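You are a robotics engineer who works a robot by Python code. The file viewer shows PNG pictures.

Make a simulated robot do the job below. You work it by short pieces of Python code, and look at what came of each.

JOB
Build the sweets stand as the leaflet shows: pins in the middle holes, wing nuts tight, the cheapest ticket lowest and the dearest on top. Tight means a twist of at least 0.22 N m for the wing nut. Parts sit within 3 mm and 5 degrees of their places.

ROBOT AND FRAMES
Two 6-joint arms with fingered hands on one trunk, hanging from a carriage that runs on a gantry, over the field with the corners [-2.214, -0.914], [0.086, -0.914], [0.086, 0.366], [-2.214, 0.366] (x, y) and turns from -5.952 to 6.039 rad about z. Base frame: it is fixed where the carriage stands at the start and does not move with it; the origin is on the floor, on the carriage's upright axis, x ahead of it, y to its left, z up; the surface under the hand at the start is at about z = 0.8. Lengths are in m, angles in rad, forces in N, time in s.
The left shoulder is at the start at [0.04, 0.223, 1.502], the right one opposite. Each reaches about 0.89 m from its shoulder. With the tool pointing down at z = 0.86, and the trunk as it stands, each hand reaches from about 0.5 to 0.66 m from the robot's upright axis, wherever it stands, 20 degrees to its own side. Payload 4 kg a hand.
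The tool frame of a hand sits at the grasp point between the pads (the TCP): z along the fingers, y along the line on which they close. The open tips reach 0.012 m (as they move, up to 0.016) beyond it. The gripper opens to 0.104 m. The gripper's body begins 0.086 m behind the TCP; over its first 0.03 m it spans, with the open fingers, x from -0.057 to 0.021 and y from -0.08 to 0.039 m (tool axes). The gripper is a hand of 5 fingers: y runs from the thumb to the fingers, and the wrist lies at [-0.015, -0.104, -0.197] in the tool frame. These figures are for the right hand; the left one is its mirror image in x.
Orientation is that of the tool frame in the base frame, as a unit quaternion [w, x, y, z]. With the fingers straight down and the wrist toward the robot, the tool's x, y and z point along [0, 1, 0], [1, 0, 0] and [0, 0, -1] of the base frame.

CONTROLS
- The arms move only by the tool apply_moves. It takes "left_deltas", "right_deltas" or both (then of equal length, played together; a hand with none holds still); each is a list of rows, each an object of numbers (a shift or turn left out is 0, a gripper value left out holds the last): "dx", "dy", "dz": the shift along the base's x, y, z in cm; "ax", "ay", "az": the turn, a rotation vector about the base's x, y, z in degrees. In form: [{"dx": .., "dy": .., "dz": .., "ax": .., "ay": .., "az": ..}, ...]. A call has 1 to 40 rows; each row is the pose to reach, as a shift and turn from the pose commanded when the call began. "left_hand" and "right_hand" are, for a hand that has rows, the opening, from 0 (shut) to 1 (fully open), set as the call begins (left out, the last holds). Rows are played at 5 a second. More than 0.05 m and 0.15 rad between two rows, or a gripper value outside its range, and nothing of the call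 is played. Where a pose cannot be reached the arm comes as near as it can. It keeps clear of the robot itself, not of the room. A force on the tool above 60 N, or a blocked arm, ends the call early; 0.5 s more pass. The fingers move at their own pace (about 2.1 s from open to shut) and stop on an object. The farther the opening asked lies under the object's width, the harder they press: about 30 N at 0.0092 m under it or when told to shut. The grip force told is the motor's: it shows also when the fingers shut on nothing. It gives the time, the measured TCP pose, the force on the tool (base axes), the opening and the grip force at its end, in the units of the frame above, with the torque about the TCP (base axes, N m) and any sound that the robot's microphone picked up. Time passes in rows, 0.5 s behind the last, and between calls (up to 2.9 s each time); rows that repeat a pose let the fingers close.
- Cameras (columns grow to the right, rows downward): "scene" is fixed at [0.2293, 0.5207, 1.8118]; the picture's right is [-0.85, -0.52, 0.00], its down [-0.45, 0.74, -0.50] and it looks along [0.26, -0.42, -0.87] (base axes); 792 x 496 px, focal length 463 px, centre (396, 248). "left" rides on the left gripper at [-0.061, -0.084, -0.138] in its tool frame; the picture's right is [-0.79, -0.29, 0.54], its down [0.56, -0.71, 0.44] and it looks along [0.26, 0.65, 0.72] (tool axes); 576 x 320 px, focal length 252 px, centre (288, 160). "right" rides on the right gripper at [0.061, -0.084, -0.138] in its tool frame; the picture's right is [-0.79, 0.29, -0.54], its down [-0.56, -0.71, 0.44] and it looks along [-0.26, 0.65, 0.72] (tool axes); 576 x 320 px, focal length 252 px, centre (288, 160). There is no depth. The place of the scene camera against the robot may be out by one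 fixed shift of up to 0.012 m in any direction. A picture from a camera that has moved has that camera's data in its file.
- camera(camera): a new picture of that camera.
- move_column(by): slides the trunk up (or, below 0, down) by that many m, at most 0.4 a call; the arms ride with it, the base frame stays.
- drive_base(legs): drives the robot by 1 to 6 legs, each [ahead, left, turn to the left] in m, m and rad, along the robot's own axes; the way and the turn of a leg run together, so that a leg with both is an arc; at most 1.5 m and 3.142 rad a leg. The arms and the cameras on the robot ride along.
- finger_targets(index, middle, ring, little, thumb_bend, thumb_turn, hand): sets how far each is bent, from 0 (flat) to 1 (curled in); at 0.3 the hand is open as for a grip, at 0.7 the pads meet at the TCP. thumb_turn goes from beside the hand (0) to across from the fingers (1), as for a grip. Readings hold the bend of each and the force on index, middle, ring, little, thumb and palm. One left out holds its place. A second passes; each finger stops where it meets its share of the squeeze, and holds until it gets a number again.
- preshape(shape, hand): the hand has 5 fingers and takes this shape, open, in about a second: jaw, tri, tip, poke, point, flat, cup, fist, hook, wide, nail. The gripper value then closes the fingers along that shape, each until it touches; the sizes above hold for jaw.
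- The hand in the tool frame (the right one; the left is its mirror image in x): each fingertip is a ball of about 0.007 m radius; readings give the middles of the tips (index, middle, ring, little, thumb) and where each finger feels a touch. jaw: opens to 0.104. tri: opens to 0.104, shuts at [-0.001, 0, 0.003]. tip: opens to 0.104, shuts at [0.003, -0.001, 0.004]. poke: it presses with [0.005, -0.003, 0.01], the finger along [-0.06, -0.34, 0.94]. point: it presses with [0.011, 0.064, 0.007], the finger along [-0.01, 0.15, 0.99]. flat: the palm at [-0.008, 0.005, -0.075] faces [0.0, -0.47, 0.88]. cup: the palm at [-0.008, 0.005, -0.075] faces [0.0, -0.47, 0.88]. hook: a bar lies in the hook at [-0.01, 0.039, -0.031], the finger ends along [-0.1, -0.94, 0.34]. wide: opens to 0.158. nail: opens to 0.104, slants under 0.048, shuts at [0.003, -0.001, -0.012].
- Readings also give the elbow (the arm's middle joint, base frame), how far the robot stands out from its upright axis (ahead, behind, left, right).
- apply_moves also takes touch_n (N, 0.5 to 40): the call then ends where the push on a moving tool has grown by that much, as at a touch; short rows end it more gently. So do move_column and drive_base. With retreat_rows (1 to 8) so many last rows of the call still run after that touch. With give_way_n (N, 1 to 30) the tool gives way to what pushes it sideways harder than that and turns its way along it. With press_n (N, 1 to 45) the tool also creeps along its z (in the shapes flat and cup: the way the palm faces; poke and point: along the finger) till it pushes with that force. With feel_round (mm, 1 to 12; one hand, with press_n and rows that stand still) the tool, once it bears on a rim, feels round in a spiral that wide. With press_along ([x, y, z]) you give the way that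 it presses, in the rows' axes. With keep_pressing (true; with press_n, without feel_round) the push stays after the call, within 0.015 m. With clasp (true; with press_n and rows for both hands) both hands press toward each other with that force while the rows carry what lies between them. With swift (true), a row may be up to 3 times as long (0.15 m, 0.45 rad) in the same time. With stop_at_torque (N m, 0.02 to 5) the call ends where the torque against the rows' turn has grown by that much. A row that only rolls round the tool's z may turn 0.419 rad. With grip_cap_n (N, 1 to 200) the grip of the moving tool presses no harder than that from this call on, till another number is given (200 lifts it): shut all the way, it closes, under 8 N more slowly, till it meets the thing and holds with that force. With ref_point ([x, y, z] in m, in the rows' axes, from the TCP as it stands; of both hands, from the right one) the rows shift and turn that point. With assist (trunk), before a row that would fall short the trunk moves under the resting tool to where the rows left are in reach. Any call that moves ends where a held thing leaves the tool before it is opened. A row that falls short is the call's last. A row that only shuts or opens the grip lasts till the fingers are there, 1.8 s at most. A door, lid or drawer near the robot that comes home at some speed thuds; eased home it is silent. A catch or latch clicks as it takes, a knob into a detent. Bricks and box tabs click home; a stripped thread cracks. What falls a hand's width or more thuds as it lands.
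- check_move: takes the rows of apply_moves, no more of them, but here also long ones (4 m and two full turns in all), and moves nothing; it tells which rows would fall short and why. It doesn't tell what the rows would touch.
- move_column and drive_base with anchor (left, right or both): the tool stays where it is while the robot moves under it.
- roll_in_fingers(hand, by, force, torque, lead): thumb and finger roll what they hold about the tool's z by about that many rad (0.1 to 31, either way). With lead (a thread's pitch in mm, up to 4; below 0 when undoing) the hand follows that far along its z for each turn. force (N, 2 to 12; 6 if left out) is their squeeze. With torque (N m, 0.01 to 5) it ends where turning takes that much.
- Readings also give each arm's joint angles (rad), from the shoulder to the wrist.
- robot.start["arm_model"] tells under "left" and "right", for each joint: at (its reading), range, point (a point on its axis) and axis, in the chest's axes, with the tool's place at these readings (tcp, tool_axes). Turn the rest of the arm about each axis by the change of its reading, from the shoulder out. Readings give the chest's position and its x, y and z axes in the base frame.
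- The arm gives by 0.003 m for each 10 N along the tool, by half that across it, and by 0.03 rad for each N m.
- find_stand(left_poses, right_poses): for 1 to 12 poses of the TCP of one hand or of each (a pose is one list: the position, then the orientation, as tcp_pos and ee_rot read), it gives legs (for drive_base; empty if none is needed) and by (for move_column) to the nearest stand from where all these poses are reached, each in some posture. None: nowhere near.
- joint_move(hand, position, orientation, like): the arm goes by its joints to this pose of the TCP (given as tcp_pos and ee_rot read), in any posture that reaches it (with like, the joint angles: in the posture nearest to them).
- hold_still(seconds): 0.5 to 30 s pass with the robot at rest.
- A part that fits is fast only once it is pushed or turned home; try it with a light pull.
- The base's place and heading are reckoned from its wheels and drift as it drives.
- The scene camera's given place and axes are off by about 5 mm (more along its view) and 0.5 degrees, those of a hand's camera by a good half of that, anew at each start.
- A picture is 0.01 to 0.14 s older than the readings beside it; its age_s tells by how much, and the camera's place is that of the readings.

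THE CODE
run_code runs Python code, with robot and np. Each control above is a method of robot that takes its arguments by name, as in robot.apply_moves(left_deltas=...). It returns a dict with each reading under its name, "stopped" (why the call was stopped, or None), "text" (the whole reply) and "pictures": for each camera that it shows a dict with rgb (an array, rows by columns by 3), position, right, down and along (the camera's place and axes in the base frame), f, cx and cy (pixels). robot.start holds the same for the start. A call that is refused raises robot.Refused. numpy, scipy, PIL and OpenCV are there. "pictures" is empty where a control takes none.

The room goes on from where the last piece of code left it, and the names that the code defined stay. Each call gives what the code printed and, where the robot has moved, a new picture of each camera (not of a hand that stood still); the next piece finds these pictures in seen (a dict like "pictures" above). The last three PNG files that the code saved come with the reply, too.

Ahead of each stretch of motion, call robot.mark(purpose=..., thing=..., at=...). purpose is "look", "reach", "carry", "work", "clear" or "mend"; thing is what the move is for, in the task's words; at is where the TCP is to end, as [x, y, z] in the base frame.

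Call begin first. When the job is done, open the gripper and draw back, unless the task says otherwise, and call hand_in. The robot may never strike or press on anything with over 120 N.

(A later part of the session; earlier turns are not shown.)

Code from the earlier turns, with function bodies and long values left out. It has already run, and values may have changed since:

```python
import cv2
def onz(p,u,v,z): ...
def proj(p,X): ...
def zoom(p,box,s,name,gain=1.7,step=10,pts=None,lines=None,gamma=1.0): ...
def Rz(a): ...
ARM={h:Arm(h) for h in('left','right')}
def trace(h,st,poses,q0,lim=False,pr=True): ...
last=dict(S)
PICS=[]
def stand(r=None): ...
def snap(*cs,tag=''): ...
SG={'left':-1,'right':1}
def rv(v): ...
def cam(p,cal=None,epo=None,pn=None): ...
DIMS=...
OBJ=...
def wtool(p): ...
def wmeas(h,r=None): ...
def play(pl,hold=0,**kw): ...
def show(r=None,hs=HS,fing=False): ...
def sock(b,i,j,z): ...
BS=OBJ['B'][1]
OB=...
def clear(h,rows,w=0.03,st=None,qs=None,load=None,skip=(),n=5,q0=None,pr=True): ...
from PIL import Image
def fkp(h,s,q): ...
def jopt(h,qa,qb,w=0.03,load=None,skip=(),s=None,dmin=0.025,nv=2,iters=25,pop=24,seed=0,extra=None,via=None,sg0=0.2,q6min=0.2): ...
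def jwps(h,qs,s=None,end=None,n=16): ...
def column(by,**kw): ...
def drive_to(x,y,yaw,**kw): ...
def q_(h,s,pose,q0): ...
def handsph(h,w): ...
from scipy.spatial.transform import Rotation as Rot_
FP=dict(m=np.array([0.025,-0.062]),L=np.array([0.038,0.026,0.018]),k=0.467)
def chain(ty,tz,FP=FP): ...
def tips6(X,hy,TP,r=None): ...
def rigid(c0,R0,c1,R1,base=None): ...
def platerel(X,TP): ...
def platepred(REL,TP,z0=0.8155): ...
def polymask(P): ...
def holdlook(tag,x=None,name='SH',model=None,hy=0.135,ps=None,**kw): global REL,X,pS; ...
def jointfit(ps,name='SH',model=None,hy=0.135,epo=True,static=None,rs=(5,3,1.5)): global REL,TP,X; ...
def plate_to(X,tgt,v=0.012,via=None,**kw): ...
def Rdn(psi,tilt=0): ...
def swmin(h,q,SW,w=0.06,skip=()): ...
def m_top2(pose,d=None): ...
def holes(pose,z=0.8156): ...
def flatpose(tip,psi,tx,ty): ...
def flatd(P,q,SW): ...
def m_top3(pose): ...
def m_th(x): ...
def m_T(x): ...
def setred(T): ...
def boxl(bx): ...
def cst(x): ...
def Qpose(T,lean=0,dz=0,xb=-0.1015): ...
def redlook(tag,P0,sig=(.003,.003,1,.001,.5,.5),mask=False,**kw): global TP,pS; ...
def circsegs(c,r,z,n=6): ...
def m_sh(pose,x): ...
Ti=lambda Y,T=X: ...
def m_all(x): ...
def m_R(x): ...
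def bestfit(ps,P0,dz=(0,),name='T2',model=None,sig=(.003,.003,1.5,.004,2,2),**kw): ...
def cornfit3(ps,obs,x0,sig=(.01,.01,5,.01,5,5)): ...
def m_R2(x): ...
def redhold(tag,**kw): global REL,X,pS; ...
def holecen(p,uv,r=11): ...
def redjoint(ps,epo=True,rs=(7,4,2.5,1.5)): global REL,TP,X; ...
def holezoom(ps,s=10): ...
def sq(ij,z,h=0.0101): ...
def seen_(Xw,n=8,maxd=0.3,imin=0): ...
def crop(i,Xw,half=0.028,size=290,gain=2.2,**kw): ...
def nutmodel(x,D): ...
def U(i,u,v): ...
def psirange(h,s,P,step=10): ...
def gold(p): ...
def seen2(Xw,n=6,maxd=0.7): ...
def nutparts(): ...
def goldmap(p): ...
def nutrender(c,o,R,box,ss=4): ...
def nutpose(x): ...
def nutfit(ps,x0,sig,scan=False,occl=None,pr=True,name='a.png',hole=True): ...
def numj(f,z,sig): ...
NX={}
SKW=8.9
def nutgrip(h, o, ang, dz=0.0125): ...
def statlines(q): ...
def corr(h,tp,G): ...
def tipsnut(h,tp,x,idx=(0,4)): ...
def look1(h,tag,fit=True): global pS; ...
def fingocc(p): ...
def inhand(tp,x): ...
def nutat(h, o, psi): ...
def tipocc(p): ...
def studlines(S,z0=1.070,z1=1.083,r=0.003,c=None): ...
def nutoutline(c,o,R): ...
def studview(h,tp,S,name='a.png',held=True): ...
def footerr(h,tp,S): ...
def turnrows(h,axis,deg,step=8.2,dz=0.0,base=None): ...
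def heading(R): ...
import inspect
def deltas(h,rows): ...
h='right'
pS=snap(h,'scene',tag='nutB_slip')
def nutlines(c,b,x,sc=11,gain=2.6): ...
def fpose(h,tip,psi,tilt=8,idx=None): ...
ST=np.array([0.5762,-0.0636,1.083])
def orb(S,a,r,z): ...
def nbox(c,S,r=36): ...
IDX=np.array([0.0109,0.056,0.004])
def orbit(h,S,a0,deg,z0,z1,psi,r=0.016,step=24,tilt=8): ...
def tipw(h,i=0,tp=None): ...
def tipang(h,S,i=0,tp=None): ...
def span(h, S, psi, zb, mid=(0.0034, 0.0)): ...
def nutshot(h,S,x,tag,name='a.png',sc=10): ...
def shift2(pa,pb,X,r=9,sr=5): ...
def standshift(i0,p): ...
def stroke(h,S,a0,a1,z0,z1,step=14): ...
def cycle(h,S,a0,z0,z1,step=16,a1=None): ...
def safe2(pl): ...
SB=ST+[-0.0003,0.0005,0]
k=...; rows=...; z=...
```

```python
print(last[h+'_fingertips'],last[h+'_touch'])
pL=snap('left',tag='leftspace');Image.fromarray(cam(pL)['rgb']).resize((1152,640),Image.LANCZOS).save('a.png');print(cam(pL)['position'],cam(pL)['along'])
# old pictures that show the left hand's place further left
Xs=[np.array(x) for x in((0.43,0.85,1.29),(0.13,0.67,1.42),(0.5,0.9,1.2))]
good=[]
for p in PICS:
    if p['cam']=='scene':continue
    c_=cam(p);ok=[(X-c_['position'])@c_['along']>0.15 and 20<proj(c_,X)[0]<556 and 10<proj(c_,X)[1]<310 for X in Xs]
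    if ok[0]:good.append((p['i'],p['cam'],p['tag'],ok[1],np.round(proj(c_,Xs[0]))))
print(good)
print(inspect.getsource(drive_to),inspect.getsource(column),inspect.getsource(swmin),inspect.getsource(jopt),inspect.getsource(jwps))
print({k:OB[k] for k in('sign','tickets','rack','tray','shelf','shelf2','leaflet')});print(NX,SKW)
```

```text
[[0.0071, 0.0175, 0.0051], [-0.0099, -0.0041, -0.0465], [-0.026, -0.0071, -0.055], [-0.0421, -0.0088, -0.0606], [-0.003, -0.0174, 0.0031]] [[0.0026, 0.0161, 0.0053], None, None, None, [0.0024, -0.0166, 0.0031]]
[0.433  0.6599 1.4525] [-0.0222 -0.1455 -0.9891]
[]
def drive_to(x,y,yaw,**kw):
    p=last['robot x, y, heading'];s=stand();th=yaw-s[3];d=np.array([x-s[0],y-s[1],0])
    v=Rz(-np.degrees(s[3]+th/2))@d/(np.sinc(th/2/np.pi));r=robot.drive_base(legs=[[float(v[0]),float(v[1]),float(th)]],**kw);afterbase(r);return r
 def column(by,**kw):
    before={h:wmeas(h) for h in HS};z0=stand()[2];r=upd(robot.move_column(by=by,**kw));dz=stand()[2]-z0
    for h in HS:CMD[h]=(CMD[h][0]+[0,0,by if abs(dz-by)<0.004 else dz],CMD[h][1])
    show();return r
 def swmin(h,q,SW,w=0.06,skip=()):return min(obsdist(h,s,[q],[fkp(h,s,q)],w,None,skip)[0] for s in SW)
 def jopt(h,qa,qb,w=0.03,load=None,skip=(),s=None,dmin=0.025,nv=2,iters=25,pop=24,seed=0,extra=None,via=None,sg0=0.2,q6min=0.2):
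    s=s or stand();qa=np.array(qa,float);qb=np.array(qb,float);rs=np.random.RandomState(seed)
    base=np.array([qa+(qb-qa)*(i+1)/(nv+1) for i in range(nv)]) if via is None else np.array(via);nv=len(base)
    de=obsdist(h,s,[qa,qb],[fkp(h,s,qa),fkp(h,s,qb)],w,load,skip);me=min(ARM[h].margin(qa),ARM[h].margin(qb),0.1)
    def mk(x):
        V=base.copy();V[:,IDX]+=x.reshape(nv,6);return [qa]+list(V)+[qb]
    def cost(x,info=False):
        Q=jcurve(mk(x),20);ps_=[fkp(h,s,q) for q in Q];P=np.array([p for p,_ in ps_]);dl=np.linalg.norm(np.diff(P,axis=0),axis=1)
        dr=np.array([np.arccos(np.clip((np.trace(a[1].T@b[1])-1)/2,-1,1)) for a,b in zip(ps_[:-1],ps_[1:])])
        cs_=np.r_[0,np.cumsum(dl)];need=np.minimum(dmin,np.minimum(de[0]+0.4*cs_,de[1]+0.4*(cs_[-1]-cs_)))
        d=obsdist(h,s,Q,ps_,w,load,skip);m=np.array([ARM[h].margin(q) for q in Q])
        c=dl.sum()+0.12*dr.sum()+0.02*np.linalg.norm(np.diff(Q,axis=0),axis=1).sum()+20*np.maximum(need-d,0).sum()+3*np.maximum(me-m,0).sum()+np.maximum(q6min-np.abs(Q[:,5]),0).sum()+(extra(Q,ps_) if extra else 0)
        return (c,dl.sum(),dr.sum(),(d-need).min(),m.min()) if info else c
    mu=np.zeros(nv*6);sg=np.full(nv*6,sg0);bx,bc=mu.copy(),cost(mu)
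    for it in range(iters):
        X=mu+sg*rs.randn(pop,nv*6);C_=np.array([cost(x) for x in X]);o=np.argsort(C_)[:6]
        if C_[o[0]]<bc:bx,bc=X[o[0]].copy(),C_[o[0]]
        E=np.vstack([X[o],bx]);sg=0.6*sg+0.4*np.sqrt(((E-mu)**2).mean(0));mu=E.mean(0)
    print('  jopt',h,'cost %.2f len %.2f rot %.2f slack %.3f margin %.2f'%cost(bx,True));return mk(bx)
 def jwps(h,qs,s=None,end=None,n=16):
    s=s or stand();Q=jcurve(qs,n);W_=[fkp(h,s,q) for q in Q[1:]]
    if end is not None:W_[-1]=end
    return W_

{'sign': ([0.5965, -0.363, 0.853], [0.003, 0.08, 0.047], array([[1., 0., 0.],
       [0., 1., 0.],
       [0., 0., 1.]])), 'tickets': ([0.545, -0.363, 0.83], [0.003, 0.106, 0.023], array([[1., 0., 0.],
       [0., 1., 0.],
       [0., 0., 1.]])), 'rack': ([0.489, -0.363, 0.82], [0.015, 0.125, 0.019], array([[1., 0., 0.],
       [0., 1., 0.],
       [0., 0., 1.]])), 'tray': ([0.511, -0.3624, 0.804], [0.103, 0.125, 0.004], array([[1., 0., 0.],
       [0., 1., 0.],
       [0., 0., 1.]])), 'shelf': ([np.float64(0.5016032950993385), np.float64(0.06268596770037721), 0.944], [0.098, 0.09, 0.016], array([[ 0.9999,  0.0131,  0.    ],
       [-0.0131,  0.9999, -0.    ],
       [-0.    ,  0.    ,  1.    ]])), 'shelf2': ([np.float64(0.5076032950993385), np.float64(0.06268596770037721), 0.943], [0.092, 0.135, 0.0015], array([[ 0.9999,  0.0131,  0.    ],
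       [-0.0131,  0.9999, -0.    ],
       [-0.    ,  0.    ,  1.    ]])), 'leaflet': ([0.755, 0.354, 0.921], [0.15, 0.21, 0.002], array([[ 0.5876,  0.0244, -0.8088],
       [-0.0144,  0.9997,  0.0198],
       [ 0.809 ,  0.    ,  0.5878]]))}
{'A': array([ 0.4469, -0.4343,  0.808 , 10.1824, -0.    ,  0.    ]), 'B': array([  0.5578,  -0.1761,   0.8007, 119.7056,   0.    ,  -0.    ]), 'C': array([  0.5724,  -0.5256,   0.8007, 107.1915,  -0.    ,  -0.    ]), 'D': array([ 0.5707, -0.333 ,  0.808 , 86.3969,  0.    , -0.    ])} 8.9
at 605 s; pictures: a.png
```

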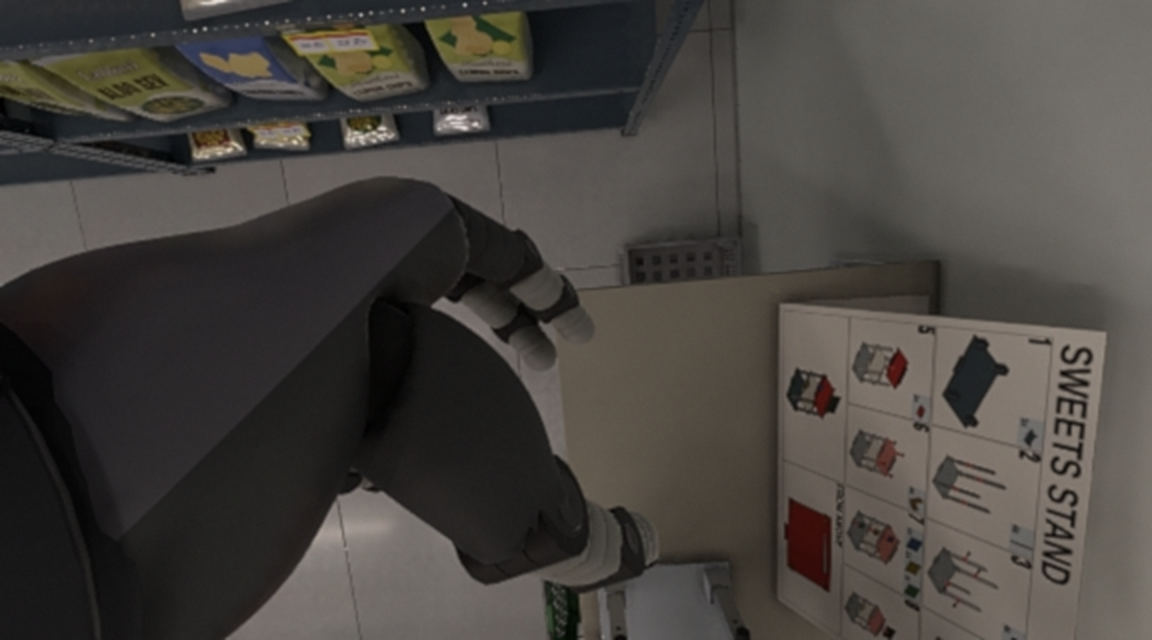

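```python
cl=cam(pL)
print(onz(cl,315,66.5,0),onz(cl,105,85,0),onz(cl,10,92,0))
IDXF=IDX.copy() if len(IDX)==3 else IDXF
IDX=[0,1,3,4,5,6]
def fpose(h,tip,psi,tilt=8):
    R=Rdn(psi);R=rv(R[:,0]*np.radians(tilt))@R
    return (np.array(tip,float)-R@(IDXF*[SG[h],1,1]),R)
def hubgrip(h,o,psi,zb=0.008):return span(h,o,psi,o[2]+zb)
s0=stand();q0=[0.5,0.1,0,1.3,0,-1.3,0]
for nm,G in(('C hub',hubgrip(h,NX['C'],5)),('C hub-25',hubgrip(h,NX['C'],-20)),('C tips',nutgrip(h,NX['C'],-73)),('A hub',hubgrip(h,NX['A'],-92)),('A hub2',hubgrip(h,NX['A'],88)),('D tips',nutgrip(h,NX['D'],-93.6))):
    print(nm)
    for xs,ys,yw in((-0.012,0.022,30.6),(-0.06,0.02,30.6),(-0.14,0.02,30.6),(-0.012,-0.1,30.6),(-0.012,-0.25,30.6),(-0.02,-0.05,15),(0,-0.1,0),(-0.04,0.0,0),(-0.1,-0.1,0)):
        o=[]
        for zt in(1.3,1.36,1.42,1.48):
            s=np.array([xs,ys,zt,np.radians(yw)]);best=None
            for qq in(q0,[0.4,0,0,1.0,-0.5,-1.9,2.2],[0.5,0.3,0,1,0.8,-1.8,-2],[0,0.8,0,1.3,0.8,-1.2,-1]):
                q=q_(h,s,G,qq)
                if q is not None and q[5]<0 and (best is None or ARM[h].margin(q)>ARM[h].margin(best)):best=q
            o.append('  -  ' if best is None else '%.2f/%.1f'%(ARM[h].margin(best),best[3]))
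        print('   ',xs,ys,yw,o)
```

```text
[0.594  0.9519 0.    ] [-0.5848  0.9579  0.    ] [-1.1305  0.9681  0.    ]
C hub
    -0.012 0.022 30.6 ['  -  ', '0.61/1.0', '0.21/0.5', '  -  ']
    -0.06 0.02 30.6 ['0.59/1.1', '0.46/0.8', '  -  ', '  -  ']
    -0.14 0.02 30.6 ['  -  ', '  -  ', '  -  ', '  -  ']
    -0.012 -0.1 30.6 ['  -  ', '0.51/1.4', '0.75/1.2', '0.60/0.9']
    -0.012 -0.25 30.6 ['0.60/1.8', '0.74/1.7', '0.77/1.4', '0.66/1.1']
    -0.02 -0.05 15 ['1.08/1.4', '0.89/1.2', '0.58/0.9', '  -  ']
    0 -0.1 0 ['0.60/1.4', '0.55/1.2', '0.51/0.9', '  -  ']
    -0.04 0.0 0 ['0.51/0.8', '  -  ', '  -  ', '  -  ']
    -0.1 -0.1 0 ['0.41/0.7', '  -  ', '  -  ', '  -  ']
C hub-25
    -0.012 0.022 30.6 ['  -  ', '0.53/1.1', '0.58/0.9', '  -  ']
    -0.06 0.02 30.6 ['0.47/1.2', '0.69/1.0', '0.25/0.5', '  -  ']
    -0.14 0.02 30.6 ['0.47/0.8', '  -  ', '  -  ', '  -  ']
    -0.012 -0.1 30.6 ['  -  ', '0.56/1.5', '0.77/1.2', '0.58/0.9']
    -0.012 -0.25 30.6 ['0.66/1.9', '0.78/1.6', '0.67/1.4', '0.59/1.1']
    -0.02 -0.05 15 ['0.97/1.5', '0.85/1.2', '0.64/0.9', '0.02/0.3']
    0 -0.1 0 ['0.49/1.4', '0.45/1.2', '0.42/0.9', '  -  ']
    -0.04 0.0 0 ['0.62/1.0', '0.30/0.6', '  -  ', '  -  ']
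    -0.1 -0.1 0 ['0.41/0.8', '  -  ', '  -  ', '  -  ']
C tips
    -0.012 0.022 30.6 ['0.62/1.4', '0.83/1.1', '0.47/0.8', '  -  ']
    -0.06 0.02 30.6 ['0.73/1.1', '0.53/0.8', '  -  ', '  -  ']
    -0.14 0.02 30.6 ['  -  ', '  -  ', '  -  ', '  -  ']
    -0.012 -0.1 30.6 ['0.42/1.6', '0.55/1.4', '0.73/1.1', '0.39/0.7']
    -0.012 -0.25 30.6 ['0.16/1.6', '0.33/1.4', '0.52/1.2', '0.47/0.8']
    -0.02 -0.05 15 ['0.51/1.2', '0.64/1.0', '0.30/0.6', '  -  ']
    0 -0.1 0 ['0.30/1.0', '0.29/0.8', '-0.01/0.3', '  -  ']
    -0.04 0.0 0 ['0.20/0.5', '  -  ', '  -  ', '  -  ']
    -0.1 -0.1 0 ['  -  ', '  -  ', '  -  ', '  -  ']
A hub
    -0.012 0.022 30.6 ['  -  ', '0.47/1.7', '0.61/1.5', '0.74/1.2']
    -0.06 0.02 30.6 ['0.36/1.8', '0.49/1.6', '0.61/1.3', '0.71/1.0']
    -0.14 0.02 30.6 ['0.38/1.5', '0.50/1.3', '0.66/1.0', '0.12/0.4']
    -0.012 -0.1 30.6 ['0.05/2.0', '0.20/1.8', '0.38/1.6', '0.53/1.3']
    -0.012 -0.25 30.6 ['  -  ', '0.11/1.7', '0.24/1.5', '0.24/1.2']
    -0.02 -0.05 15 ['0.14/1.7', '0.32/1.5', '0.45/1.3', '0.41/1.0']
    0 -0.1 0 ['0.09/1.5', '0.10/1.4', '0.11/1.1', '0.13/0.8']
    -0.04 0.0 0 ['0.33/1.4', '0.31/1.2', '0.30/0.9', '0.18/0.5']
    -0.1 -0.1 0 ['0.11/1.1', '0.12/0.9', '0.13/0.5', '  -  ']
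A hub2
    -0.012 0.022 30.6 ['  -  ', '0.46/1.1', '0.53/0.8', '  -  ']
    -0.06 0.02 30.6 ['0.29/1.1', '0.63/0.9', '  -  ', '  -  ']
    -0.14 0.02 30.6 ['0.37/0.7', '  -  ', '  -  ', '  -  ']
    -0.012 -0.1 30.6 ['  -  ', '0.40/1.6', '0.66/1.4', '0.79/1.1']
    -0.012 -0.25 30.6 ['0.46/2.1', '0.63/1.9', '0.80/1.7', '0.75/1.4']
    -0.02 -0.05 15 ['0.73/1.6', '0.66/1.4', '0.65/1.1', '0.19/0.5']
    0 -0.1 0 ['0.26/1.6', '0.35/1.4', '0.47/1.1', '0.23/0.5']
    -0.04 0.0 0 ['0.25/1.1', '0.38/0.7', '  -  ', '  -  ']
    -0.1 -0.1 0 ['0.29/1.0', '0.25/0.6', '  -  ', '  -  ']
D tips
    -0.012 0.022 30.6 ['0.06/1.5', '0.23/1.3', '0.43/1.0', '0.33/0.6']
    -0.06 0.02 30.6 ['0.13/1.3', '0.32/1.0', '0.40/0.7', '  -  ']
    -0.14 0.02 30.6 ['0.37/0.7', '  -  ', '  -  ', '  -  ']
    -0.012 -0.1 30.6 ['  -  ', '0.12/1.3', '0.32/1.0', '0.33/0.6']
    -0.012 -0.25 30.6 ['  -  ', '0.12/1.0', '0.20/0.7', '  -  ']
    -0.02 -0.05 15 ['0.16/1.1', '0.29/0.9', '0.25/0.5', '  -  ']
    0 -0.1 0 ['-0.05/0.8', '-0.03/0.5', '  -  ', '  -  ']
    -0.04 0.0 0 ['0.13/0.5', '  -  ', '  -  ', '  -  ']
    -0.1 -0.1 0 ['  -  ', '  -  ', '  -  ', '  -  ']
at 605 s; pictures: none, as the robot has not moved
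```

```python
STUD={'NR':np.array([*sock(BS,-1,-1,1.083)[:2],1.083]),'FL':np.array([*sock(BS,1,1,1.083)[:2],1.083]),'NL':np.array([*sock(BS,-1,1,1.083)[:2],1.083])}
def prange(h,s,S,mm=0.07):
    c0=np.degrees(s[3]);q0=q_(h,s,span(h,S,c0,1.09),[0.2,0.3,0,1.6,0,-1.2,0])
    if q0 is None or ARM[h].margin(q0)<mm:return None
    out=[];dq=0
    for sg in(1,-1):
        q=q0;e=0
        for a in range(10,200,10):
            qn=q_(h,s,span(h,S,c0+sg*a,1.097),q)
            if qn is None or ARM[h].margin(qn)<mm or abs(qn[5])<0.45 or qn[3]<0.6:break
            dq=max(dq,np.abs(qn-q).max());q=qn;e=sg*a
        out.append(int(c0+e))
    return out[1],out[0],round(dq,2)
S=STUD['NR'];yw=30.6
for zt in(1.48,1.54,1.62):
    print('z',zt)
    for out in(0,15,30):
        o=[]
        for dist in(0.38,0.42,0.46,0.50,0.54):
            sh=S[:2]-dist*np.array([np.cos(np.radians(yw-out)),np.sin(np.radians(yw-out))]);st=sh-(Rz(yw)@[0.04,-0.223,0])[:2]
            o.append(prange(h,np.array([*st,zt,np.radians(yw)]),S))
        print('  out',out,o)
print('here',prange(h,stand(),S),prange(h,stand(),ST))
```

```text
z 1.48
  out 0 [None, None, None, None, None]
  out 15 [(-19, 130, np.float64(0.19)), (-39, 120, np.float64(0.19)), (-59, 120, np.float64(0.18)), (-69, 110, np.float64(0.18)), (-69, 120, np.float64(0.19))]
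  out 30 [None, (-49, 30, np.float64(0.23)), (-49, 120, np.float64(0.3)), (-59, 120, np.float64(0.25)), (-69, 110, np.float64(0.23))]
z 1.54
  out 0 [None, None, None, None, (30, 140, np.float64(0.19))]
  out 15 [(-19, 130, np.float64(0.18)), (-69, 120, np.float64(0.18)), (-79, 120, np.float64(0.18)), (-79, 130, np.float64(0.18)), (-99, 130, np.float64(0.22))]
  out 30 [(-69, 140, np.float64(0.34)), (-69, 130, np.float64(0.28)), (-69, 130, np.float64(0.26)), (-79, 120, np.float64(0.24)), (-99, 120, np.float64(0.25))]
z 1.62
  out 0 [None, None, (30, 150, np.float64(0.19)), (30, 140, np.float64(0.2)), (30, 120, np.float64(0.21))]
  out 15 [(-29, 140, np.float64(0.18)), (-89, 140, np.float64(0.19)), (-99, 150, np.float64(0.19)), (-99, 130, np.float64(0.21)), (-79, 100, np.float64(0.22))]
  out 30 [(-89, 140, np.float64(0.25)), (-89, 140, np.float64(0.25)), (-99, 140, np.float64(0.25)), (-119, 120, np.float64(0.25)), (-89, 90, np.float64(0.26))]
here (0, 140, np.float64(0.17)) (-99, 140, np.float64(0.21))
at 605 s; pictures: none, as the robot has not moved
```

```python
OB['goods']=([-0.3,1.2,1.0],[0.92,0.27,1.0],np.eye(3))
def standfor(S,yw,dist=0.47,out=20,zt=1.61):
    sh=S[:2]-dist*np.array([np.cos(np.radians(yw-out)),np.sin(np.radians(yw-out))]);return np.array([*(sh-(Rz(yw)@[0.04,-0.223,0])[:2]),zt,np.radians(yw)])
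def bestq(h,s,G):
    best=None
    for qq in([0.5,0.1,0,1.3,0,-1.3,0],[0.4,0,0,1.0,-0.5,-1.9,2.2],[0.5,0.3,0,1,0.8,-1.8,-2],[0,0.8,0,1.3,0.8,-1.2,-1],[0,1.0,0,1.2,0,-1.2,1]):
        q=q_(h,s,G,qq)
        if q is not None and q[5]<0 and (best is None or ARM[h].margin(q)>ARM[h].margin(best)):best=q
    return best
for nm in('FL','NL','NR'):
    for yw in((45,50,55) if nm!='NR' else (25,30,35)):
        s=standfor(STUD[nm],yw);pr_=prange(h,s,STUD[nm]);print(nm,np.round(s,3),pr_,'left',np.round(fkp('left',s,last['left_joint angles'])[0],2),'%.3f'%swmin('left',last['left_joint angles'],[s],0.066))
        rows=[span(h,STUD[nm],a,1.083) for a in range(pr_[0]+10,pr_[1]-5,10)];mid=len(rows)//2;qm=bestq(h,s,rows[mid])
        qs=trace(h,s,rows[:mid][::-1],qm,pr=False)[::-1]+trace(h,s,rows[mid:],qm,pr=False)
        clear(h,rows,w=0.019,st=list(s),qs=qs,skip=('post11','post-11','post-1-1','redT','redTb','redTs'),n=3)
        for k,G in(('C hub',hubgrip(h,NX['C'],0)),('C tips',nutgrip(h,NX['C'],-73)),('A hub',hubgrip(h,NX['A'],-92)),('A hub2',hubgrip(h,NX['A'],88))):
            o=[]
            for zt in(1.36,1.42,1.48):
                q=bestq(h,np.array([s[0],s[1],zt,s[3]]),G);o.append('  -  ' if q is None else '%.2f/%.1f'%(ARM[h].margin(q),q[3]))
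            print('     ',k,o,end='')
        print()
```

```text
FL [-0.033  0.118  1.61   0.785] (-85, 155, np.float64(0.21)) left [0.25 0.79 1.28] 0.064
  clear right upbr1-arm21 66mm@22; upbr1-hand39 98mm@22; redTl-hand27 117mm@9
      C hub ['  -  ', '  -  ', '  -  ']      C tips ['0.18/0.5', '  -  ', '  -  ']      A hub ['  -  ', '0.22/1.3', '0.54/0.9']      A hub2 ['  -  ', '  -  ', '  -  ']
FL [-0.024  0.064  1.61   0.873] (-80, 160, np.float64(0.21)) left [0.2  0.76 1.28] 0.097
  clear right upbr1-arm21 66mm@22; upbr1-hand39 96mm@22; redTl-hand27 117mm@9
      C hub ['  -  ', '  -  ', '  -  ']      C tips ['0.22/1.0', '0.01/0.3', '  -  ']      A hub ['  -  ', '0.09/1.4', '0.39/1.1']      A hub2 ['  -  ', '  -  ', '  -  ']
FL [-0.011  0.012  1.61   0.96 ] (-75, 165, np.float64(0.21)) left [0.15 0.72 1.28] 0.134
  clear right upbr1-arm21 67mm@22; upbr1-hand39 95mm@22; redTl-hand27 117mm@8
      C hub ['  -  ', '  -  ', '  -  ']      C tips ['  -  ', '0.35/0.9', '  -  ']      A hub ['  -  ', '0.01/1.6', '0.28/1.3']      A hub2 ['  -  ', '  -  ', '  -  ']
NL [-0.173  0.119  1.61   0.785] (-85, 155, np.float64(0.21)) left [0.11 0.79 1.28] 0.062
  clear right redTl-hand25 17mm@13; redTh-hand26 61mm@15; shelf-hand24 117mm@15
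      C hub ['  -  ', '  -  ', '  -  ']      C tips ['  -  ', '  -  ', '  -  ']      A hub ['0.57/1.0', '  -  ', '  -  ']      A hub2 ['  -  ', '  -  ', '  -  ']
NL [-0.164  0.066  1.61   0.873] (-80, 160, np.float64(0.21)) left [0.06 0.76 1.28] 0.095
  clear right redTl-hand25 17mm@13; redTh-hand26 61mm@15; shelf-hand24 117mm@15
      C hub ['  -  ', '  -  ', '  -  ']      C tips ['  -  ', '  -  ', '  -  ']      A hub ['0.23/1.2', '0.59/0.9', '  -  ']      A hub2 ['  -  ', '  -  ', '  -  ']
NL [-0.151  0.014  1.61   0.96 ] (-75, 165, np.float64(0.21)) left [0.01 0.72 1.28] 0.132
  clear right redTl-hand25 17mm@12; redTh-hand26 61mm@14; shelf-hand24 117mm@14
      C hub ['  -  ', '  -  ', '  -  ']      C tips ['  -  ', '  -  ', '  -  ']      A hub ['  -  ', '0.40/1.2', '0.40/0.7']      A hub2 ['  -  ', '  -  ', '  -  ']
NR [-0.163  0.083  1.61   0.436] (-105, 135, np.float64(0.21)) left [0.33 0.62 1.28] 0.218
  clear right redTl-hand1 12mm@20; redTh-hand1 60mm@19; post1-1-hand21 85mm@15
      C hub ['  -  ', '  -  ', '  -  ']      C tips ['  -  ', '  -  ', '  -  ']      A hub ['0.59/0.9', '0.03/0.3', '  -  ']      A hub2 ['  -  ', '  -  ', '  -  ']
NR [-0.173  0.03   1.61   0.524] (-100, 140, np.float64(0.21)) left [0.27 0.6  1.28] 0.237
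  clear right redTl-hand1 12mm@20; redTh-hand1 60mm@19; post1-1-hand21 85mm@14
      C hub ['  -  ', '  -  ', '  -  ']      C tips ['  -  ', '  -  ', '  -  ']      A hub ['0.57/1.1', '0.38/0.7', '  -  ']      A hub2 ['  -  ', '  -  ', '  -  ']
NR [-0.179 -0.023  1.61   0.611] (-95, 145, np.float64(0.21)) left [0.21 0.59 1.28] 0.261
  clear right redTl-hand1 12mm@19; redTh-hand1 60mm@18; post1-1-hand21 85mm@14
      C hub ['  -  ', '  -  ', '  -  ']      C tips ['  -  ', '  -  ', '  -  ']      A hub ['0.48/1.2', '0.58/0.9', '  -  ']      A hub2 ['  -  ', '  -  ', '  -  ']
at 605 s; pictures: none, as the robot has not moved
```

```python
for t in ((-0.0042,-0.0464),(-0.0028,-0.0587),(0.0325,0.0045)):print(np.round(chain(*t)[0],4).tolist())
print(FP)
Ph,Rh_=handsph(h,0.051);print(np.round(np.c_[Ph,Rh_]*1000).astype(int).tolist())
print(OBJ['TR'],DIMS[OBJ['TR'][0]])
```

```text
[[0.025, -0.062], [0.0289, -0.0242], [0.0036, -0.0302], [-0.0042, -0.0464]]
[[0.025, -0.062], [0.0172, -0.0248], [-0.0034, -0.0407], [-0.0028, -0.0587]]
[[0.025, -0.062], [0.0509, -0.0342], [0.0444, -0.009], [0.0325, 0.0045]]
{'m': array([ 0.025, -0.062]), 'L': array([0.038, 0.026, 0.018]), 'k': 0.467}
[[7, 32, 4, 7], [7, 38, -9, 8], [7, 39, -22, 8], [7, 39, -35, 10], [12, 37, -62, 10], [13, 28, -85, 11], [-10, -5, -46, 8], [-10, 8, -34, 9], [-10, 20, -36, 9], [-10, 32, -42, 10], [-10, 31, -64, 10], [-8, 28, -85, 11], [-26, -5, -52, 8], [-26, 8, -40, 9], [-26, 20, -42, 9], [-26, 32, -48, 10], [-26, 31, -67, 10], [-28, 28, -85, 11], [-43, -5, -60, 8], [-43, 8, -48, 9], [-43, 20, -50, 9], [-43, 32, -56, 10], [-43, 31, -71, 10], [-47, 28, -85, 11], [0, -32, 3, 8], [1, -41, -18, 10], [3, -47, -40, 12], [5, -52, -65, 17], [4, -55, -95, 21], [6, 15, -95, 16], [6, -15, -110, 16], [6, -42, -124, 16], [-17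, 15, -95, 16], [-17, -15, -110, 16], [-17, -42, -124, 16], [-41, 15, -95, 16], [-41, -15, -110, 16], [-41, -42, -124, 16], [-15, -65, -145, 32], [-15, -104, -197, 47], [64, -93, -148, 19], [35, -80, -147, 8]]
['tray', array([ 0.5111, -0.3624,  0.0124]), 0, 1000000] [0.1031 0.125  0.8082]
at 605 s; pictures: none, as the robot has not moved
```

```python
ims=[]
for i in(374,378,376):
    p=PICS[i];cs=cam(p);tp_=wtool(PICS[i-1]);u=proj(cs,tp_[0]+tp_[1]@[-.01,0,-.04]);bx=(int(u[0])-36,int(u[1])-36,int(u[0])+36,int(u[1])+36)
    L=[]
    for x,t in((-.0098,(-0.0042,-0.0464)),(.008,tuple(p['r']['right_fingertips'][0][1:]))):
        P=[tp_[0]+tp_[1]@[x,y,z] for y,z in chain(*t)[0]];L+=list(zip(P[:-1],P[1:]))
    ims.append(np.vstack([zoom(cs,bx,7,None,step=0,gain=2.6),zoom(cs,bx,7,None,step=0,gain=2.6,lines=L)]))
Image.fromarray(np.hstack(ims)).save('a.png')
# views of a curled hand from the other hand's camera
out=[]
for p in PICS:
    if p['cam']=='scene':continue
    o='left' if p['cam']=='right' else 'right';r_=p['r']
    if r_.get(o+'_shape') in('tri','tip'):
        c_=cam(p);X=np.array(r_[o+'_tcp_pos']);d=(X-c_['position'])@c_['along']
        if 0.05<d<0.5:
            u=proj(c_,X)
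            if 10<u[0]<566 and 10<u[1]<310:out.append((p['i'],p['cam'],p['tag'],r_[o+'_shape'],round(d,2),np.round(u).tolist()))
print(out)
```

```text
[(153, 'left', 'pin3pre', 'tri', np.float64(0.45), [403.0, 281.0]), (156, 'left', 'pin3in', 'tri', np.float64(0.41), [396.0, 278.0]), (159, 'left', 'pin3in2', 'tri', np.float64(0.41), [395.0, 277.0]), (162, 'left', 'pin3done', 'tip', np.float64(0.44), [401.0, 279.0]), (171, 'right', 'ho1', 'tri', np.float64(0.22), [235.0, 243.0]), (172, 'left', 'ho1', 'tip', np.float64(0.22), [338.0, 240.0]), (174, 'right', 'ho2', 'tri', np.float64(0.19), [258.0, 229.0]), (175, 'left', 'ho2', 'tip', np.float64(0.19), [320.0, 229.0]), (177, 'right', 'ho3', 'tri', np.float64(0.19), [252.0, 232.0]), (178, 'left', 'ho3', 'tip', np.float64(0.2), [319.0, 228.0]), (180, 'left', 'ho4', 'tip', np.float64(0.23), [340.0, 242.0]), (181, 'right', 'ho4', 'tri', np.float64(0.22), [230.0, 245.0]), (219, 'right', 'hob1', 'tri', np.float64(0.13), [175.0, 185.0]), (222, 'right', 'hob2', 'tri', np.float64(0.14), [241.0, 197.0]), (225, 'right', 'hob3', 'tri', np.float64(0.14), [248.0, 196.0]), (229, 'right', 'hob4', 'tri', np.float64(0.17), [223.0, 223.0])]
at 605 s; pictures: a.png
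```

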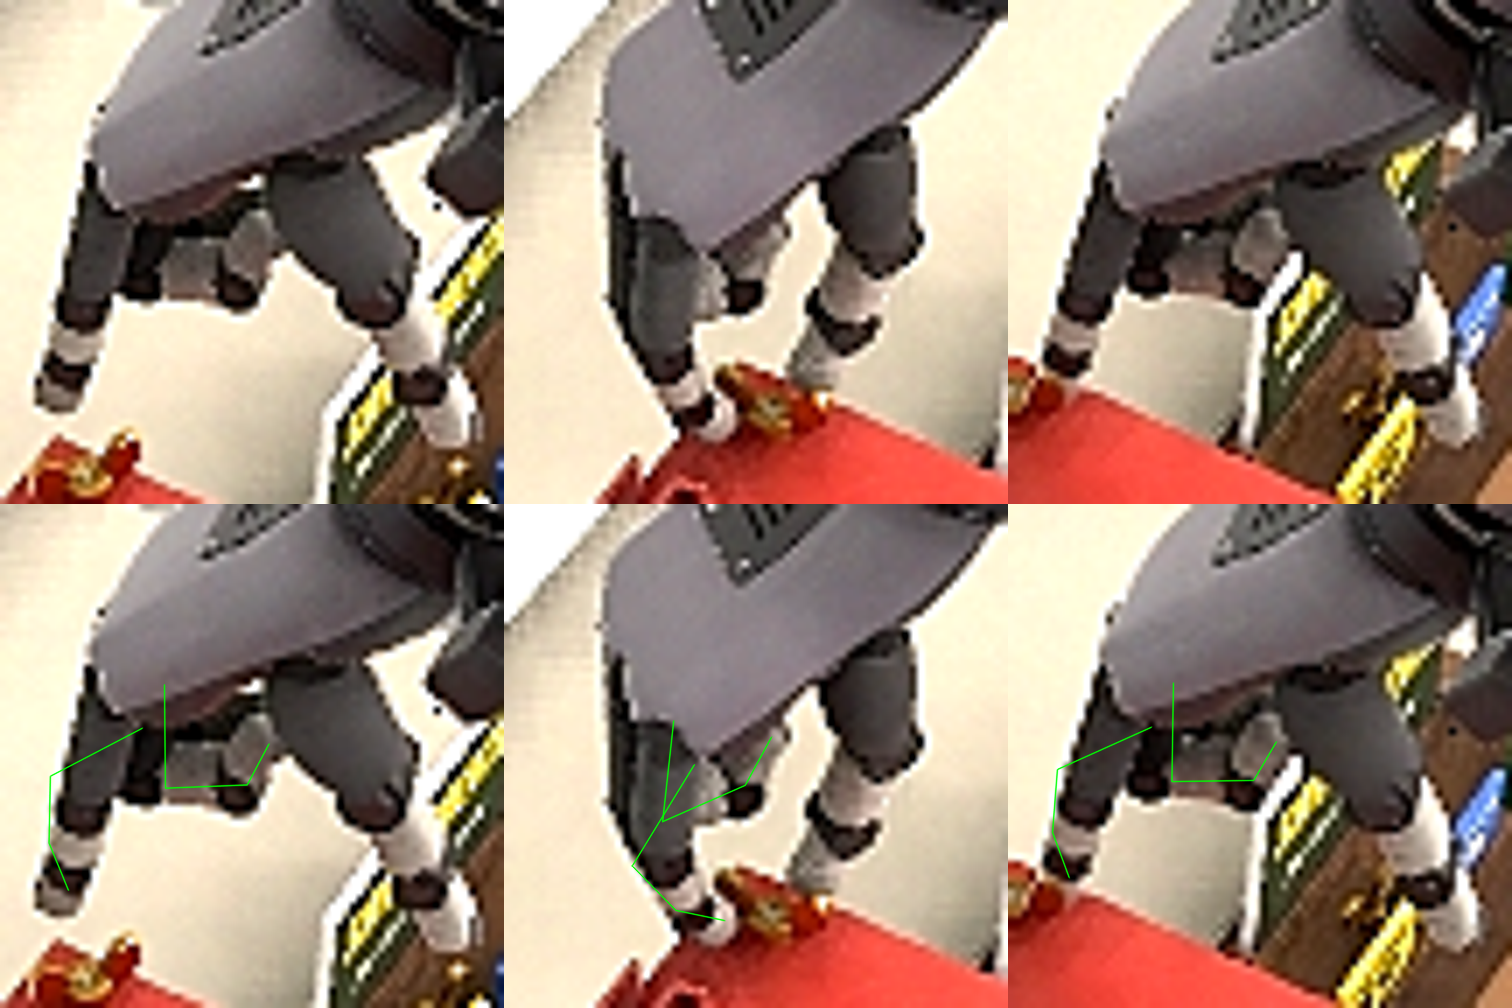

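```python
def q2R(q):return Rot_.from_quat([q[1],q[2],q[3],q[0]]).as_matrix()
ims=[]
for i in(172,180,219,229):
    p=PICS[i];o='left' if p['cam']=='right' else 'right';r_=p['r'];c_=cam(p,epo=np.zeros(3),pn=np.zeros(6));P0=np.array(r_[o+'_tcp_pos']);R0_=q2R(r_[o+'_ee_rot'])
    print(i,o,r_[o+'_shape'],r_[o+'_bend'],r_[o+'_fingertips'],'cam in tool',np.round(R0_.T@(c_['position']-P0),3))
    u=proj(c_,P0+R0_@[-.02*SG[o],0.01,-.03]);bx=(int(u[0])-70,int(u[1])-60,int(u[0])+70,int(u[1])+60)
    ims.append(zoom(c_,bx,5,None,step=10,gain=2.6,pts=[P0+R0_@np.array(t) for t in r_[o+'_fingertips']]))
Image.fromarray(np.vstack([np.hstack(ims[:2]),np.hstack(ims[2:])])).save('a.png')
```

```text
172 right tip [0.69, 1.0, 1.0, 1.0, 0.69, 1.0] [[0.0057, 0.0066, 0.0053], [-0.0108, -0.0036, -0.0588], [-0.027, -0.0048, -0.0657], [-0.0433, -0.0075, -0.0712], [0.0003, -0.0085, 0.0027]] cam in tool [ 0.083 -0.083  0.208]
180 right tip [0.6, 0.93, 0.95, 0.96, 0.59, 1.0] [[0.0069, 0.0188, 0.0044], [-0.0101, -0.0033, -0.046], [-0.0261, -0.0065, -0.0553], [-0.0424, -0.0098, -0.0626], [0.0001, -0.0215, 0.0035]] cam in tool [ 0.083 -0.084  0.214]
219 left tri [0.59, 0.6, 0.95, 0.96, 0.59, 1.0] [[-0.0071, 0.0218, 0.0042], [0.01, 0.021, 0.0044], [0.0263, -0.0072, -0.0557], [0.0419, -0.0095, -0.0614], [-0.0002, -0.0223, 0.0024]] cam in tool [-0.128  0.064 -0.002]
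229 left tri [0.69, 0.67, 1.0, 1.0, 0.66, 1.0] [[-0.0059, 0.0094, 0.0043], [0.0095, 0.0108, 0.0045], [0.0274, -0.0046, -0.0646], [0.043, -0.0073, -0.0708], [-0.0003, -0.0131, 0.0024]] cam in tool [-0.15   0.096 -0.023]
at 605 s; pictures: a.png
```

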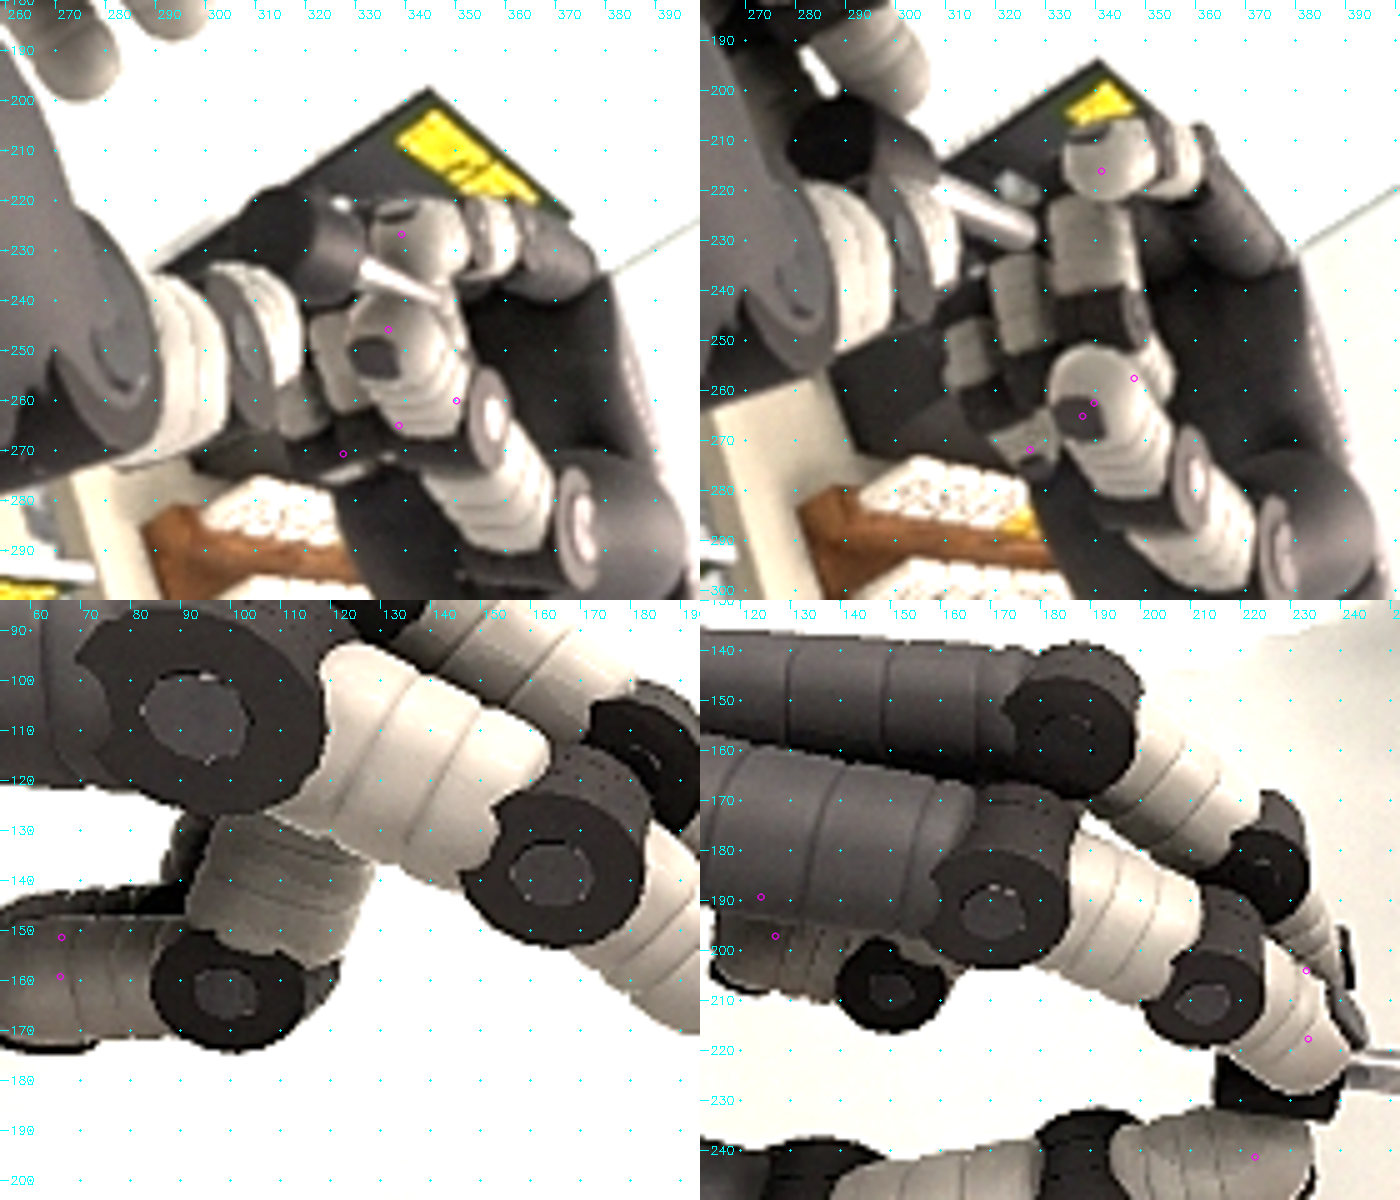

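```python
def intool(i,u,v,xp):
    p=PICS[i];o='left' if p['cam']=='right' else 'right';r_=p['r'];c_=cam(p,epo=np.zeros(3),pn=np.zeros(6));P0=np.array(r_[o+'_tcp_pos']);R0_=q2R(r_[o+'_ee_rot'])
    d=c_['along']+c_['right']*(u-c_['cx'])/c_['f']+c_['down']*(v-c_['cy'])/c_['f'];a=R0_.T@(c_['position']-P0);d=R0_.T@d;return np.round((a+d*(xp-a[0])/d[0])*1000,1)
print('219 idx PIP',intool(219,93,107.5,-.018),'DIP',intool(219,164,139,-.0155),'mid DIP',intool(219,185,116,.0025))
print('219 ring DIP',intool(219,99.5,162.5,.0187),'ring phalanx edge',intool(219,128,138,.026),intool(219,122,155,.026),'PIP left edge',intool(219,87,138,.024))
print('229 idx PIP',intool(229,171,192.5,-.017),'DIP',intool(229,212.5,210.5,-.0145),'mid PIP',intool(229,185.5,157,.001),'DIP',intool(229,222,185,.002),'ring DIP',intool(229,150.5,207.5,.0195))
pp=PICS[374];cs=cam(pp);tp_=wtool(PICS[373]);u=proj(cs,tp_[0]+tp_[1]@[-.01,0,-.04]);bx=(int(u[0])-36,int(u[1])-36)
for nm,(a,b_),xp in(('mid PIP',(140,280),-.004),('mid DIP',(237,292),-.004),('idx PIP',(80,310),.012),('idx DIP',(63,377),.012),('tip',(55,392),.011),('low edge',(150,301),-.01),('low edge2',(237,310),-.01)):
    uu,vv=bx[0]+a/7,bx[1]+b_/7;d=cs['along']+cs['right']*(uu-cs['cx'])/cs['f']+cs['down']*(vv-cs['cy'])/cs['f'];A=tp_[1].T@(cs['position']-tp_[0]);d=tp_[1].T@d;print(nm,np.round((A+d*(xp-A[0])/d[0])*1000,1),np.round(d/np.linalg.norm(d),2))
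```

```text
219 idx PIP [-18.   35.2 -34.4] DIP [-15.5  28.7  -9.7] mid DIP [ 2.5 36.8 -4.2]
219 ring DIP [ 18.7  -2.2 -39.1] ring phalanx edge [ 26.   11.8 -29.8] [ 26.    1.3 -31.2] PIP left edge [ 24.    7.7 -47.4]
229 idx PIP [-17.   26.8 -34. ] DIP [-14.5  17.7 -10.5] mid PIP [  1.   41.7 -31.2] DIP [ 2.  27.2 -6.8] ring DIP [ 19.5  -5.6 -48. ]
mid PIP [ -4.   33.9 -29.9] [-0.68  0.32  0.66]
mid DIP [ -4.    4.6 -31.1] [-0.68  0.3   0.67]
idx PIP [ 12.   46.1 -30.8] [-0.67  0.34  0.66]
idx DIP [12.  55.1 -3.6] [-0.65  0.34  0.68]
tip [11.  59.1  4. ] [-0.65  0.34  0.68]
low edge [-10.   34.6 -16.7] [-0.67  0.32  0.67]
low edge2 [-10.    7.8 -18.5] [-0.68  0.3   0.67]
at 605 s; pictures: none, as the robot has not moved
```

```python
c=cam(pS[0]);print(c['position'])
u=proj(c,np.array([0.565,-0.36,0.84]));bx=(int(u[0])-45,int(u[1])-50,int(u[0])+45,int(u[1])+50)
L=boxl(*OB['sign'][:2]) if False else []
for k in('sign','tickets'):
    cc,hh,_=OB[k];cc=np.array(cc);hh=np.array(hh)
    for sx in(-1,1):
        P=[cc+hh*[sx,-1,1],cc+hh*[sx,1,1],cc+hh*[sx,1,-1]];L+=list(zip(P[:-1],P[1:]))
Image.fromarray(np.hstack([zoom(c,bx,8,None,step=10,gain=2.4),zoom(c,bx,8,None,step=0,gain=2.4,lines=L,pts=[NX['D'][:3]+[0,0,.008]])])).save('a.png')
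# other close views of the lane
X=np.array([0.57,-0.333,0.83]);out=[]
for p in PICS:
    if p['cam']=='scene':continue
    c_=cam(p);d=np.linalg.norm(X-c_['position'])
    if d<0.33 and (X-c_['position'])@c_['along']>0.05:
        u=proj(c_,X)
        if 10<u[0]<566 and 10<u[1]<310:out.append((p['i'],p['tag'],round(d,2),np.round(u).tolist(),np.round(c_['position'],2).tolist()))
print(out)
```

```text
[0.6465 0.0132 1.2238]
[(129, 'pin2hover', np.float64(0.27), [297.0, 177.0], [0.39, -0.29, 1.03]), (130, 'pin2grip', np.float64(0.25), [312.0, 163.0], [0.39, -0.3, 1.0]), (133, 'pin2up', np.float64(0.29), [287.0, 181.0], [0.39, -0.29, 1.05]), (136, 'pin2near', np.float64(0.31), [338.0, 229.0], [0.42, -0.3, 1.1]), (138, 'pin1hover', np.float64(0.28), [342.0, 243.0], [0.38, -0.27, 1.02]), (141, 'pin1grip', np.float64(0.26), [362.0, 238.0], [0.38, -0.27, 1.0]), (148, 'pin3hover', np.float64(0.26), [250.0, 128.0], [0.39, -0.35, 1.02]), (151, 'pin3grip', np.float64(0.24), [263.0, 115.0], [0.39, -0.34, 1.0]), (164, 'pin4hover', np.float64(0.25), [74.0, 71.0], [0.46, -0.45, 1.01]), (167, 'pin4low', np.float64(0.23), [81.0, 34.0], [0.46, -0.45, 0.98]), (169, 'pin4grip', np.float64(0.22), [72.0, 34.0], [0.46, -0.45, 0.98]), (315, 'Qdrag', np.float64(0.23), [192.0, 269.0], [0.74, -0.41, 0.96])]
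at 605 s; pictures: a.png
```

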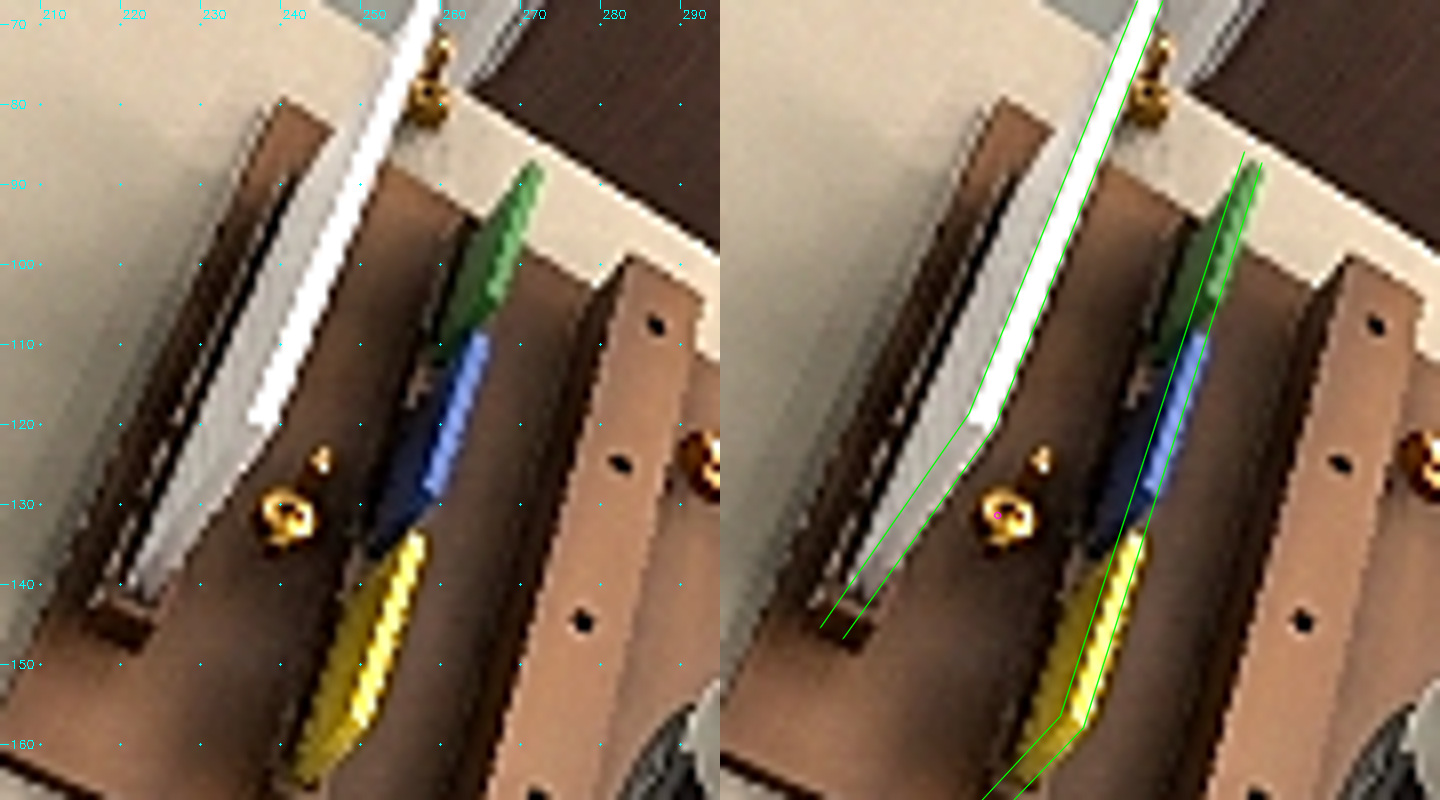

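```python
for i in(354,357,359,365,367):
    r_=PICS[i]['r'];print(i,PICS[i]['tag'],r_['right_width'],r_['right_grip_force'],r_['right_finger forces'],r_['right_fingertips'][0],r_['right_fingertips'][4],r_['right_bend'],r_.get('right_touch'),r_['right_tcp_pos'],r_['right_force'])
ims=[]
for i in(130,151):
    c_=cam(PICS[i]);u=proj(c_,np.array([0.545,-0.345,0.84]));bx=(int(u[0])-85,int(u[1])-70,int(u[0])+85,int(u[1])+70)
    L=[(np.array([0.5415,-0.47,0.852]),np.array([0.5415,-0.25,0.852])),(np.array([0.5935,-0.443,0.90]),np.array([0.5935,-0.284,0.90])),(np.array([0.5935,-0.284,0.82]),np.array([0.5935,-0.284,0.90]))]
    ims.append(zoom(c_,bx,4.4,None,step=0,gain=2.0,lines=L))
Image.fromarray(np.hstack(ims)).save('a.png')
# thumb outline from the front
p=PICS[180];r_=p['r'];c_=cam(p,epo=np.zeros(3),pn=np.zeros(6));P0=np.array(r_['right_tcp_pos']);R0_=q2R(r_['right_ee_rot'])
im=zoom(c_,(290,180,450,320),6,None,step=10,gain=2.6);Ph,Rh_=handsph(h,0.026)
for P,rr in zip(Ph[list(range(6))+list(range(24,32))],Rh_[list(range(6))+list(range(24,32))]):
    X=P0+R0_@P;u=(proj(c_,X)-[290,180])*6;cv2.circle(im,(int(u[0]),int(u[1])),int(rr*252/((X-c_['position'])@c_['along'])*6),(0,255,0),1)
Image.fromarray(im).save('b.png')
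```

```text
354 nutB_down 0.0505 0.1 [0.0, 0.1, 0.0, 0.0, 0.1, 0.0] [0.0076, 0.031, 0.0041] [0.0002, -0.0328, 0.0025] [0.51, 0.93, 0.95, 0.96, 0.5, 1.0] None [0.5588, -0.1741, 0.8181] [0.2, 0.0, 0.7]
357 nutB_shut 0.0318 8.2 [7.0, 0.1, 0.1, 0.0, 7.0, 0.1] [0.0072, 0.0202, 0.0043] [-0.0001, -0.026, 0.0039] [0.6, 1.0, 1.0, 1.0, 0.57, 1.0] [[0.0052, 0.015, 0.0039], None, None, None, [0.0009, -0.0205, 0.003]] [0.5589, -0.1744, 0.8183] [0.0, -0.3, 1.1]
359 nutB_over 0.0294 8.4 [6.8, 0.0, 0.1, 0.0, 6.8, 0.2] [0.0066, 0.0209, 0.0048] [-0.0001, -0.0251, 0.0028] [0.59, 1.0, 1.0, 1.0, 0.57, 1.0] [[0.0062, 0.0163, 0.0036], None, None, None, [0.0003, -0.0189, 0.0031]] [0.5751, -0.0584, 1.1067] [0.1, 0.1, 0.3]
365 nutB_on2 0.0293 8.1 [7.8, 0.0, 0.0, 0.1, 7.5, 0.0] [0.0071, 0.0206, 0.0048] [0.0001, -0.0249, 0.0031] [0.59, 1.0, 1.0, 1.0, 0.57, 1.0] [[0.0057, 0.017, 0.0049], None, None, None, [0.0014, -0.0195, 0.0024]] [0.5742, -0.0617, 1.0923] [-0.4, 0.3, 3.3]
367 nutB_t1 0.0005 7.9 [11.5, 0.0, 0.1, 0.0, 10.4, 0.0] [0.0062, 0.0022, 0.0033] [-0.0057, -0.0042, -0.0004] [0.71, 1.0, 1.0, 1.0, 0.68, 1.0] [[0.0021, 0.001, 0.0024], None, None, None, [-0.001, -0.0042, -0.0016]] [0.5697, -0.0679, 1.0879] [-1.4, -5.0, 1.1]
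at 605 s; pictures: a.png, b.png
```

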